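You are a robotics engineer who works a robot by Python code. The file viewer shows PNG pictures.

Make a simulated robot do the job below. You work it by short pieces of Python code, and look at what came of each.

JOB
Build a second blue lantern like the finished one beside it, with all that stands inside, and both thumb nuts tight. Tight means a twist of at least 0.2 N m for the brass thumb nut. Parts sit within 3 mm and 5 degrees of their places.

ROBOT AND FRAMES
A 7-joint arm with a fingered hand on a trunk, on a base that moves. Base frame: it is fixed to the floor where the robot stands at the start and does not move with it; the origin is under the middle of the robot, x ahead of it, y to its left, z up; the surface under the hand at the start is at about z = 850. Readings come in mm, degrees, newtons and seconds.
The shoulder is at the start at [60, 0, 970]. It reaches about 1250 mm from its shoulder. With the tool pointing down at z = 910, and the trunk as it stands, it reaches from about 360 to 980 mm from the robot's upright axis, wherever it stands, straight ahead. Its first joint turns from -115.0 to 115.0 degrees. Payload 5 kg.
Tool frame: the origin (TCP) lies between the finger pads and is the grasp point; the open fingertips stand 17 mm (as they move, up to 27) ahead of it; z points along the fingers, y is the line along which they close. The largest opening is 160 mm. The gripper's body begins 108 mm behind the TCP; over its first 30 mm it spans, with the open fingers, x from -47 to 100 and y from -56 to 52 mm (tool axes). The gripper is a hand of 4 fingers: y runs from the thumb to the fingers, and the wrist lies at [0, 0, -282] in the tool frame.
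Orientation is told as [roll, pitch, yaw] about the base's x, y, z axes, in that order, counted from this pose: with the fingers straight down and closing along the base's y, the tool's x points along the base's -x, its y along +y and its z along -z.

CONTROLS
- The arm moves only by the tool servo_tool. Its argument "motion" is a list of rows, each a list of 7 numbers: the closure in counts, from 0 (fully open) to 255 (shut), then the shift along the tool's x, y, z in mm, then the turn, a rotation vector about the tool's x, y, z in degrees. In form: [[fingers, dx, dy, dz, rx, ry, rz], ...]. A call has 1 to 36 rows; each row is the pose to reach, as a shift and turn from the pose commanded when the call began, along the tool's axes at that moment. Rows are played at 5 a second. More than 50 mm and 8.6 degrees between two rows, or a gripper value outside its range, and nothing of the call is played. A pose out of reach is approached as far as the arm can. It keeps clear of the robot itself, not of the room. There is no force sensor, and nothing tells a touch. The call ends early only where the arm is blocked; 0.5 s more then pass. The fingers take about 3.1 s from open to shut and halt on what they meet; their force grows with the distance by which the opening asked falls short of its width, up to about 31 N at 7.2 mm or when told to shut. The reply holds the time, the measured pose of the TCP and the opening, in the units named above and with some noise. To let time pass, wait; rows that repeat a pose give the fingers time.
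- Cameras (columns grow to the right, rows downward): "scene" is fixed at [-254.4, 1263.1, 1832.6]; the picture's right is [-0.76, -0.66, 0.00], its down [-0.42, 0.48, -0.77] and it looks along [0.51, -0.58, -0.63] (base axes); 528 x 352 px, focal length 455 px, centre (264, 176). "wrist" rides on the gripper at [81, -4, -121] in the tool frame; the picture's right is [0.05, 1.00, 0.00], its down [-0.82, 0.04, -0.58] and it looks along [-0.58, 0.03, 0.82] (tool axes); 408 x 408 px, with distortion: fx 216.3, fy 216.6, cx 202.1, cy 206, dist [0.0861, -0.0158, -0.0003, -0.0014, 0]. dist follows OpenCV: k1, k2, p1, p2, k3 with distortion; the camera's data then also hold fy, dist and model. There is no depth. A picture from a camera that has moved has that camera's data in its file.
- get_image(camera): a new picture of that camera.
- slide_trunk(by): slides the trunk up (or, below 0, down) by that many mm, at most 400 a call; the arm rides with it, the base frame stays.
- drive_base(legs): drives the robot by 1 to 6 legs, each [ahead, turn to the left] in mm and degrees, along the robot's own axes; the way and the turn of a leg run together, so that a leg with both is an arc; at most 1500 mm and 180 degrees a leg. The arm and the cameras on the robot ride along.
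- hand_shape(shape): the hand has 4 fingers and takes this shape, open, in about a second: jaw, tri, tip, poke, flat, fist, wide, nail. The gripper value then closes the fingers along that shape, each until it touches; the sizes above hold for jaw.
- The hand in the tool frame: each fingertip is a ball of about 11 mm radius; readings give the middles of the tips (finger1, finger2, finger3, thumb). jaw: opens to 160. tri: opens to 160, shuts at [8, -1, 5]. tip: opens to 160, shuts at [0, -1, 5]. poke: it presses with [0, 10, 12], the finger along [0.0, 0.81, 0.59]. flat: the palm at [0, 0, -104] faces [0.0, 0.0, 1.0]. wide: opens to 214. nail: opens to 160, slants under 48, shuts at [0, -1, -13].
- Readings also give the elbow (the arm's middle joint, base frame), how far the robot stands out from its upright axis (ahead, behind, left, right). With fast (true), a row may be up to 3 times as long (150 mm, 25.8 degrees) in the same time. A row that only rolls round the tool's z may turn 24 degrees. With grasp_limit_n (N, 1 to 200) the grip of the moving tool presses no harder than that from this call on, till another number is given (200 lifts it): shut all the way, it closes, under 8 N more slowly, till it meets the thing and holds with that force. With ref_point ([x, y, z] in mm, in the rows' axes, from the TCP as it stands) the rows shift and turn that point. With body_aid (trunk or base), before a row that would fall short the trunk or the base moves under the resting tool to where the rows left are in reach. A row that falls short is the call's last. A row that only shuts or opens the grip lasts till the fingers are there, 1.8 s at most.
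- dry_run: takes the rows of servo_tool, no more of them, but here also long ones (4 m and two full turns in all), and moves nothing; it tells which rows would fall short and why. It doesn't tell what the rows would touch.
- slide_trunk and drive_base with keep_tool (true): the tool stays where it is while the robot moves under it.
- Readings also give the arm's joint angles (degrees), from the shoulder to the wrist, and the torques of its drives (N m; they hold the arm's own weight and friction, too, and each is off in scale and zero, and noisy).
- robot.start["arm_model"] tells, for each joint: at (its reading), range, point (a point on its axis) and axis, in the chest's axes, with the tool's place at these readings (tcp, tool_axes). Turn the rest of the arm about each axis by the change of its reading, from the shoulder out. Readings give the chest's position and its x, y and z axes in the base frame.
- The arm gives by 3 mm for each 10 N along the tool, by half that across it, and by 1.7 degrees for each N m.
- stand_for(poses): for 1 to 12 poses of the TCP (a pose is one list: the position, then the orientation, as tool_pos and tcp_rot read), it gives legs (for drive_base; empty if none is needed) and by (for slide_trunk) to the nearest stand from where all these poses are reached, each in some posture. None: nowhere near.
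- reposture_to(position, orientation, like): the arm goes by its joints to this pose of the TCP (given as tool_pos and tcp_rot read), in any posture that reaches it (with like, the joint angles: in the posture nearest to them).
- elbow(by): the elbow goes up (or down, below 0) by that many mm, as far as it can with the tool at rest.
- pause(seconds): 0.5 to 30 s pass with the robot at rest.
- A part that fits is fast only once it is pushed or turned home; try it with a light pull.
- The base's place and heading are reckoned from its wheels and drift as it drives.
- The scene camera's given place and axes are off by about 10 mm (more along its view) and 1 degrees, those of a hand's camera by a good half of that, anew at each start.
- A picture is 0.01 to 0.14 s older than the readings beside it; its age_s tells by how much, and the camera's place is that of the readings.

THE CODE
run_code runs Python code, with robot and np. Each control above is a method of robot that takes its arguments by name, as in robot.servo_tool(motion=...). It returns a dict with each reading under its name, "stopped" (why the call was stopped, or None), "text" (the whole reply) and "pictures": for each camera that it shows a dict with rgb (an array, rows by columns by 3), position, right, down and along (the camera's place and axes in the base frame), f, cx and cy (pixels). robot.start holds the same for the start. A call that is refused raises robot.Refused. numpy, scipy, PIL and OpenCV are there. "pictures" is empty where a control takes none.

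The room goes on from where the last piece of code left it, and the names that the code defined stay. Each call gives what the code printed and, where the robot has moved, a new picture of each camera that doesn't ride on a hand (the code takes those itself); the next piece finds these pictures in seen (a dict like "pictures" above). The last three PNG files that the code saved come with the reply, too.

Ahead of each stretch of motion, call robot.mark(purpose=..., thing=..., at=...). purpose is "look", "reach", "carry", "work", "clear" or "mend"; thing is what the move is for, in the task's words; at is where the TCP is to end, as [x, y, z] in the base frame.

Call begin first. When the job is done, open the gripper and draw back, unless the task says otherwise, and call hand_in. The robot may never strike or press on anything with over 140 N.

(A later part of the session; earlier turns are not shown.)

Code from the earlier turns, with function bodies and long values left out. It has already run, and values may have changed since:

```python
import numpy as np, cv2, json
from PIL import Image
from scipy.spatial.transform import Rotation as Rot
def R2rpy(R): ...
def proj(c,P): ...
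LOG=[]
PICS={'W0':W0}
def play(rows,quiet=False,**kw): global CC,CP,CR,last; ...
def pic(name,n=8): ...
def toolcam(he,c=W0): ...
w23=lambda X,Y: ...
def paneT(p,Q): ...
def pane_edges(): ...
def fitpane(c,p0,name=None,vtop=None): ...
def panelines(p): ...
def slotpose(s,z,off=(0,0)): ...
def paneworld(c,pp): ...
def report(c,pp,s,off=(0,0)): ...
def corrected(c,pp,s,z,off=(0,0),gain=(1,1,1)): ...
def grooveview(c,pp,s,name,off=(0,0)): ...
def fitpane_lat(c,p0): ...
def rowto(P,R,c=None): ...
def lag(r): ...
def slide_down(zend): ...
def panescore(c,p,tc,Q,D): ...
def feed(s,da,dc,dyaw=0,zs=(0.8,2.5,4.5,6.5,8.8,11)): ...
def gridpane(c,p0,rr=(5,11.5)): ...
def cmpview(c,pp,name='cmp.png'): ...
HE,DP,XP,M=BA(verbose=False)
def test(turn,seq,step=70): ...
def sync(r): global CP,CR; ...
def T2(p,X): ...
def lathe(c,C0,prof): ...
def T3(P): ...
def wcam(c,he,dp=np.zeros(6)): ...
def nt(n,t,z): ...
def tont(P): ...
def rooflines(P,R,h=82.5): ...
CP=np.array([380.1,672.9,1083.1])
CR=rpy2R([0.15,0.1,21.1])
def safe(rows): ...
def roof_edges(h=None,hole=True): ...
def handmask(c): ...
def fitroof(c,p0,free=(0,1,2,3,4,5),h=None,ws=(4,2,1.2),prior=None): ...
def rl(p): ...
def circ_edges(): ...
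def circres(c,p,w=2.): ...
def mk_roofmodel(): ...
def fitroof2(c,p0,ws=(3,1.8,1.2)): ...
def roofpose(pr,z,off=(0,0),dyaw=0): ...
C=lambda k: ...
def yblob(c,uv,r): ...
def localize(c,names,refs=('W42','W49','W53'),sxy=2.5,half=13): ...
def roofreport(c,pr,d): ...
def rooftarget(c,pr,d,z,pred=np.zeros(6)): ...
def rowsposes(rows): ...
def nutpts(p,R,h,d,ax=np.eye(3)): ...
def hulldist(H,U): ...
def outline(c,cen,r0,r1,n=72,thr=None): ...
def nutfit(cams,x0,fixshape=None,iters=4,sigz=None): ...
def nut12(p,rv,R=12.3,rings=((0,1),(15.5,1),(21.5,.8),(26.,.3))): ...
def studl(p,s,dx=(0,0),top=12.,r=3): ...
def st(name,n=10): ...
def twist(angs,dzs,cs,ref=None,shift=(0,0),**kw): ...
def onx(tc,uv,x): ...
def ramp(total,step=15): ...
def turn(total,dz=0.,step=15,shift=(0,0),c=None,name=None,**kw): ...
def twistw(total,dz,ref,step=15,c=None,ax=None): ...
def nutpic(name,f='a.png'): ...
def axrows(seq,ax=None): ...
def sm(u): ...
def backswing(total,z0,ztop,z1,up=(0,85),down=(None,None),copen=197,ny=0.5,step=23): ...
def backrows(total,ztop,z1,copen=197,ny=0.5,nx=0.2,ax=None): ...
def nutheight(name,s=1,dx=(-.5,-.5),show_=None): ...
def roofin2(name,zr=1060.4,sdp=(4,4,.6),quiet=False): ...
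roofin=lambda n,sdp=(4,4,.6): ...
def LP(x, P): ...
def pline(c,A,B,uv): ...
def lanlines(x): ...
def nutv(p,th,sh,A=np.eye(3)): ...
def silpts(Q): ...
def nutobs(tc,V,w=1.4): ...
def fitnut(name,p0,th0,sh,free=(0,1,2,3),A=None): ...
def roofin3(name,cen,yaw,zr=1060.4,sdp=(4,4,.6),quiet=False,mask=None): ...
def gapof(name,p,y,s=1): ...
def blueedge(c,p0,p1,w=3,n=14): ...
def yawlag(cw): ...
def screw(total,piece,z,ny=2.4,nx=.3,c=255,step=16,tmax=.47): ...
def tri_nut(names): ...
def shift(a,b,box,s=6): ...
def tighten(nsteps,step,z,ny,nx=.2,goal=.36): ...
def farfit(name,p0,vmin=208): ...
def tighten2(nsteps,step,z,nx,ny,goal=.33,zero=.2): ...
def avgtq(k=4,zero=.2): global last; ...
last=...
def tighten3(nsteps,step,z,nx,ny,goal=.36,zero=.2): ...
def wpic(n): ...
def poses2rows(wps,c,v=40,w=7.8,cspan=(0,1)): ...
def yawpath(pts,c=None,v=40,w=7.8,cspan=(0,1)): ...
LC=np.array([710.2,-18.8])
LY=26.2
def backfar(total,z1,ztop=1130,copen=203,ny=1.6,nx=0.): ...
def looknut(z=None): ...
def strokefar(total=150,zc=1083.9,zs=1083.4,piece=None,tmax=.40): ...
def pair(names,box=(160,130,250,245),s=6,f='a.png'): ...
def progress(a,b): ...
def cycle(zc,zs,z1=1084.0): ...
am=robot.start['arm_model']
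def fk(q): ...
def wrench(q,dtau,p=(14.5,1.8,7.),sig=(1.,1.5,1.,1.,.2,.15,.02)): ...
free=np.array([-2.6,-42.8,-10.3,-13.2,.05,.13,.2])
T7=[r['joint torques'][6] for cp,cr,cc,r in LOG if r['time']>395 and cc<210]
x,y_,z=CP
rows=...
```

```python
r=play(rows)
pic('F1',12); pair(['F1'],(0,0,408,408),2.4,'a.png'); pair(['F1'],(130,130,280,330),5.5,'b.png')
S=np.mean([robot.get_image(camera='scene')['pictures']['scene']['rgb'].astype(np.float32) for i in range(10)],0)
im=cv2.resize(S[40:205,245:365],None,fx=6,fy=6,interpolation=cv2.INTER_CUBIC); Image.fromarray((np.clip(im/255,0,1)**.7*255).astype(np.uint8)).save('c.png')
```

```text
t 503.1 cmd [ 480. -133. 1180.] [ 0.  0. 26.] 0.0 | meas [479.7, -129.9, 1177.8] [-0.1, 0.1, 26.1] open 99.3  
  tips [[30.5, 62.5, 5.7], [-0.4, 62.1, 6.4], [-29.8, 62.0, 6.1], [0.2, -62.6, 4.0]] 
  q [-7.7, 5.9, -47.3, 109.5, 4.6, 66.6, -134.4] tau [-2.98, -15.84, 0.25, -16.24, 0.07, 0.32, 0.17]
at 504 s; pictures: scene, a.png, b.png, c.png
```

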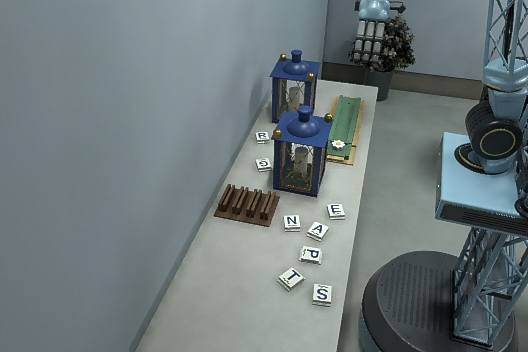

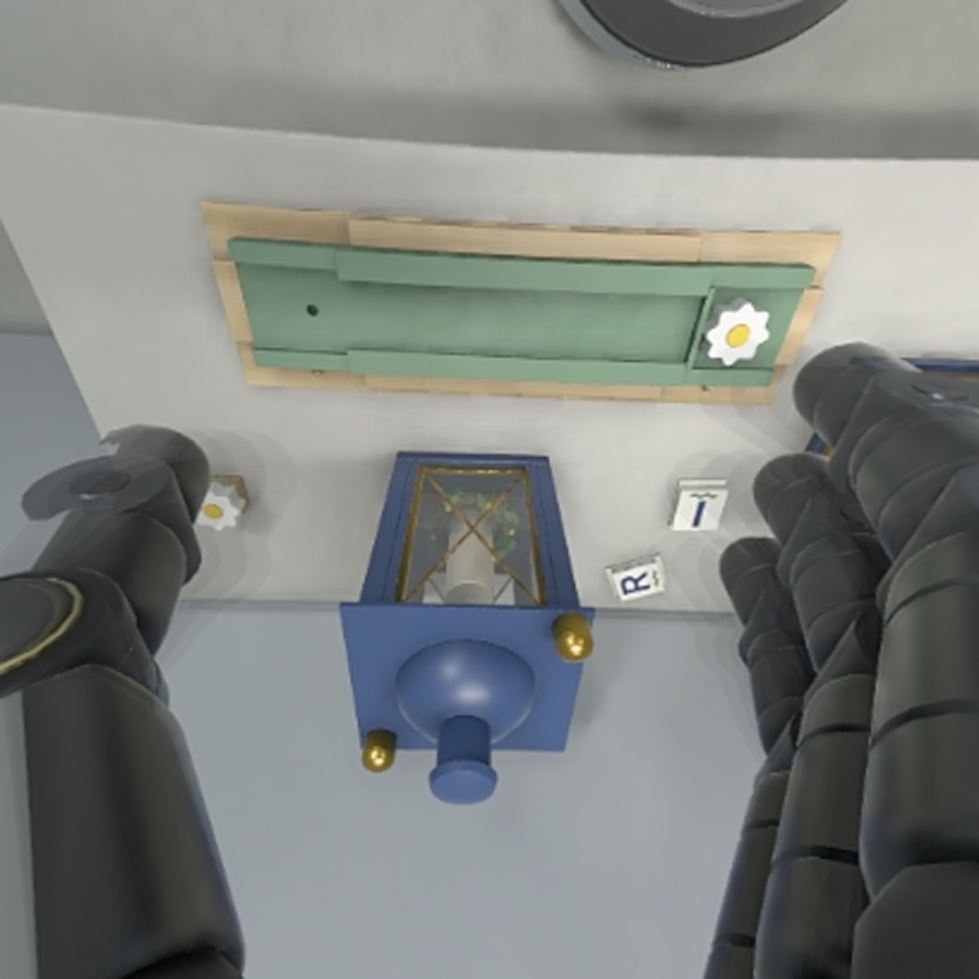

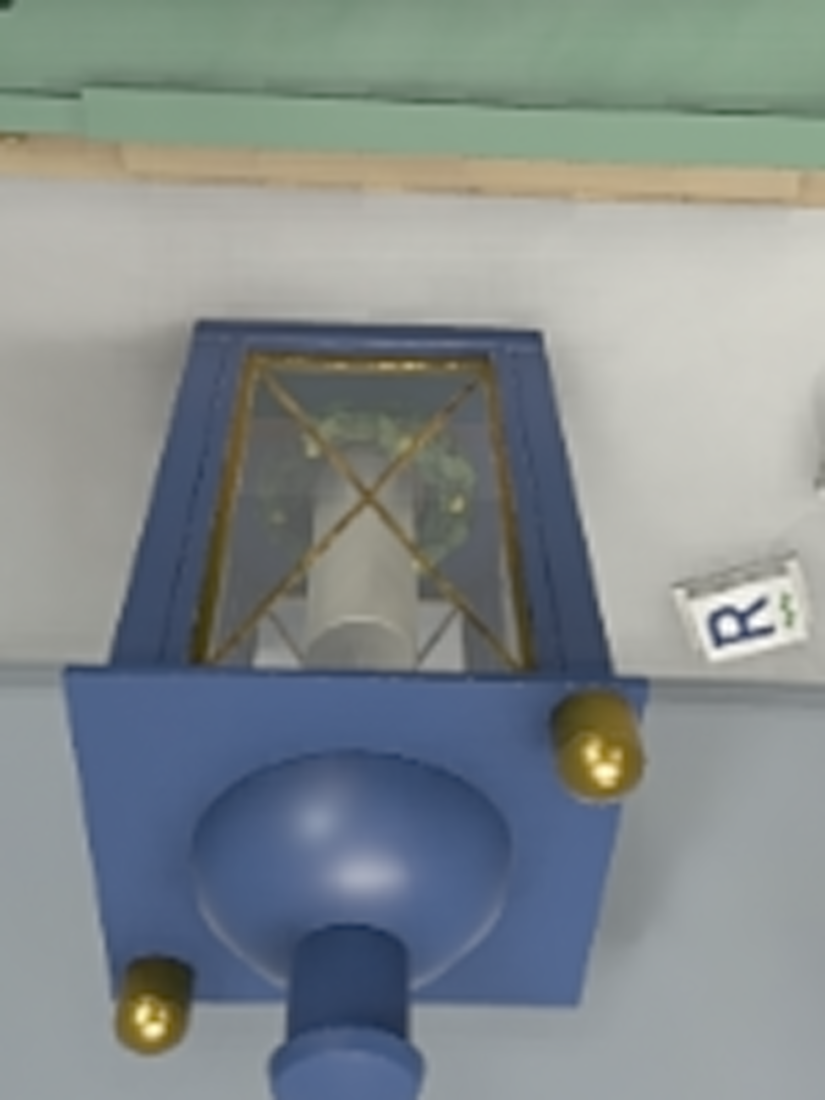

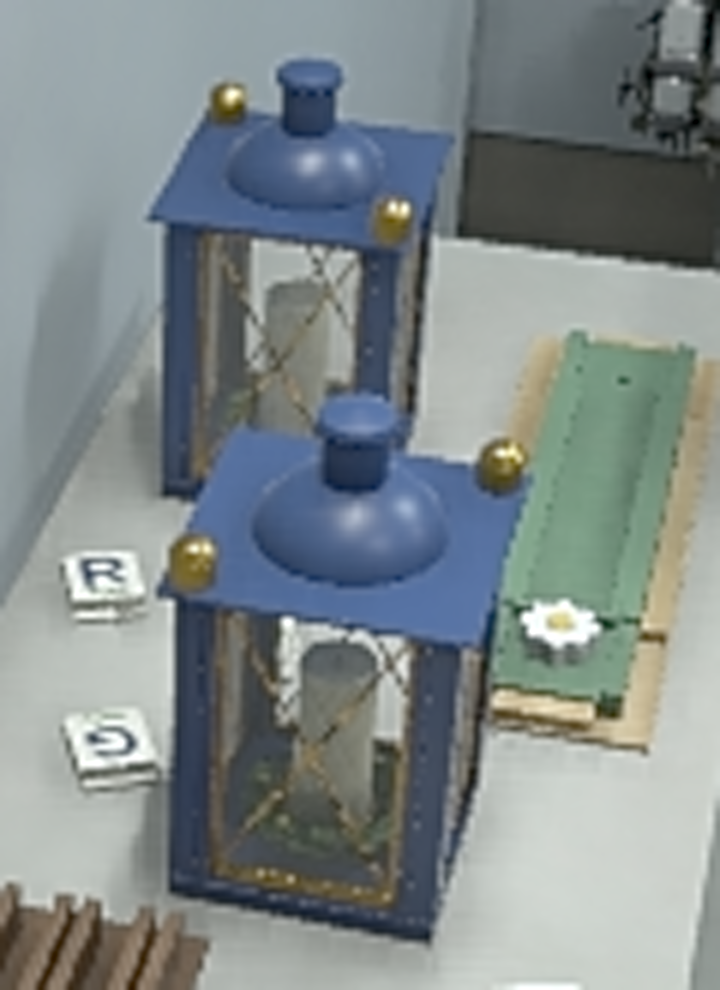

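```python
pic('F2',14); p,Pw,rw=roofin3('F2',np.array([711.,-19.]),26.3,sdp=(8,8,3))
tc=toolcam(HE,PICS['F2']); cw=C('F2')
def wp(X): return proj(tc,(np.atleast_2d(X)-cw['TP'])@cw['TR'])
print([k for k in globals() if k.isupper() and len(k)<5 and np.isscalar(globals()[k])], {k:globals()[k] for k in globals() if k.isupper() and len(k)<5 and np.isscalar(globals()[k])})
x0,y0,x1,y1=165,180,230,260; s=13
im=cv2.resize(PICS['F2']['rgb'][y0:y1,x0:x1].astype(np.float32),None,fx=s,fy=s,interpolation=cv2.INTER_CUBIC); im=np.clip((im-40)/110,0,1)*255; im=im.astype(np.uint8).copy()
a=np.linspace(0,2*np.pi,60)
for rad,dz,col in ((48,-196,(255,0,0)),(22,-196,(255,255,0)),(22,-100,(255,255,0))):
    uv=wp(np.c_[Pw[0]+rad*np.cos(a),Pw[1]+rad*np.sin(a),np.full(60,Pw[2]+dz)])
    for u,v in uv: cv2.circle(im,(int((u-x0+.5)*s),int((v-y0+.5)*s)),2,col,-1)
Image.fromarray(im).save('a.png')
S0=robot.start['pictures']['scene']['rgb'].astype(np.float32)
both=np.hstack([cv2.resize(I[40:330,195:395],None,fx=3.2,fy=3.2,interpolation=cv2.INTER_CUBIC) for I in (S0,S)]); Image.fromarray(np.clip(both,0,255).astype(np.uint8)).save('b.png')
print(PICS['F2'].keys())
```

```text
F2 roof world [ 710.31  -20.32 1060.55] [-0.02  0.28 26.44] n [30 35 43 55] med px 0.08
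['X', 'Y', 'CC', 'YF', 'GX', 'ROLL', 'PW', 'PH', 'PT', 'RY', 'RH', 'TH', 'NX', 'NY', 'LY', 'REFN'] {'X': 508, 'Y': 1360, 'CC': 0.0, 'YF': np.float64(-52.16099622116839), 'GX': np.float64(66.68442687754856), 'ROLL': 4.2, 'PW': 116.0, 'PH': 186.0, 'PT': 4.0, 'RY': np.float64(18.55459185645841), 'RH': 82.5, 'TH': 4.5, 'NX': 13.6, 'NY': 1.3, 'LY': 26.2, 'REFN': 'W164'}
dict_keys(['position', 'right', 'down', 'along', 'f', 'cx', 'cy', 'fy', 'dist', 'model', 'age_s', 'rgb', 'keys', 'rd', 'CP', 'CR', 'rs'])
at 504 s; pictures: a.png, b.png
```

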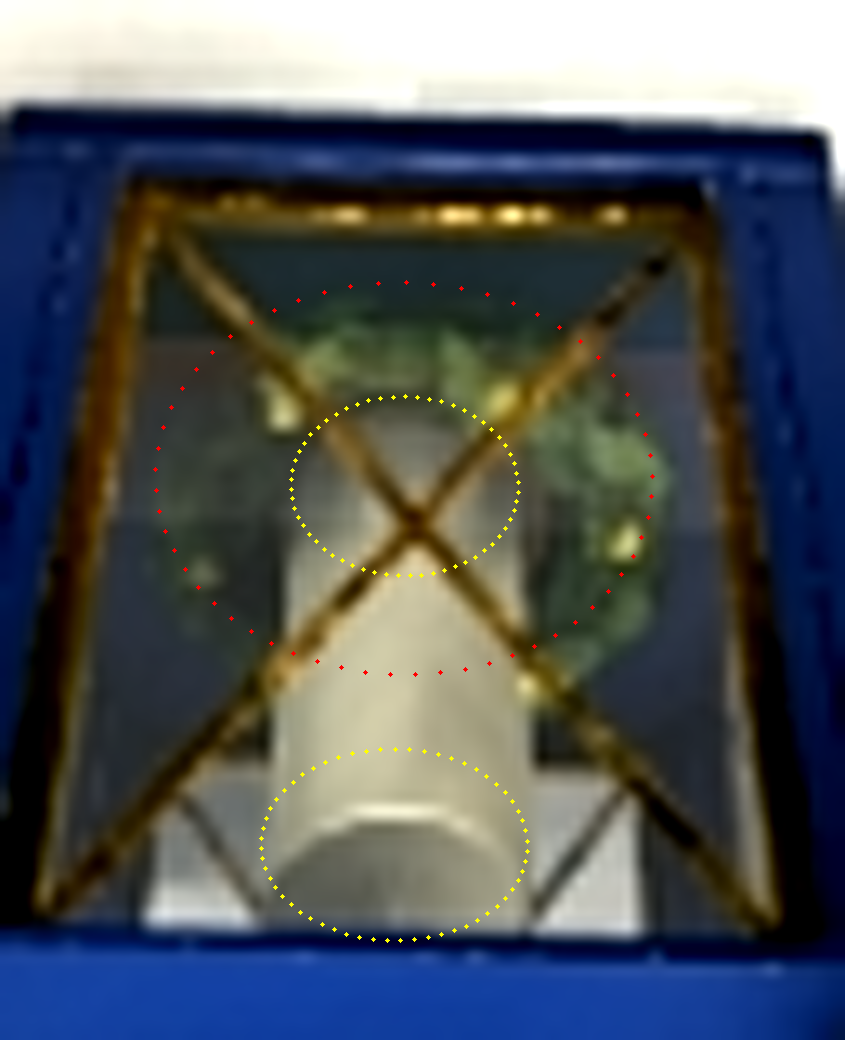

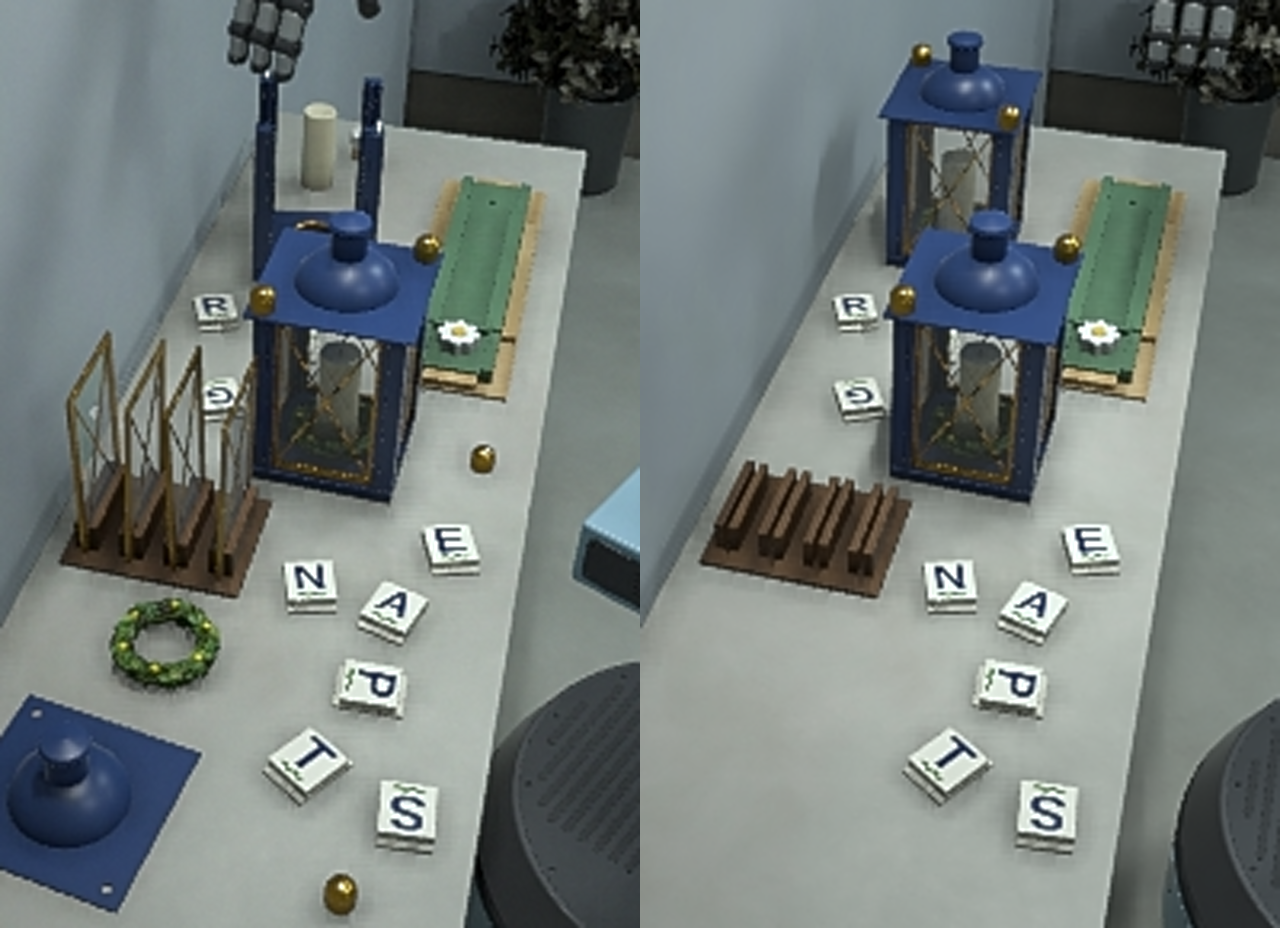

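Request:
hand_in()

```text
Handed in.
```

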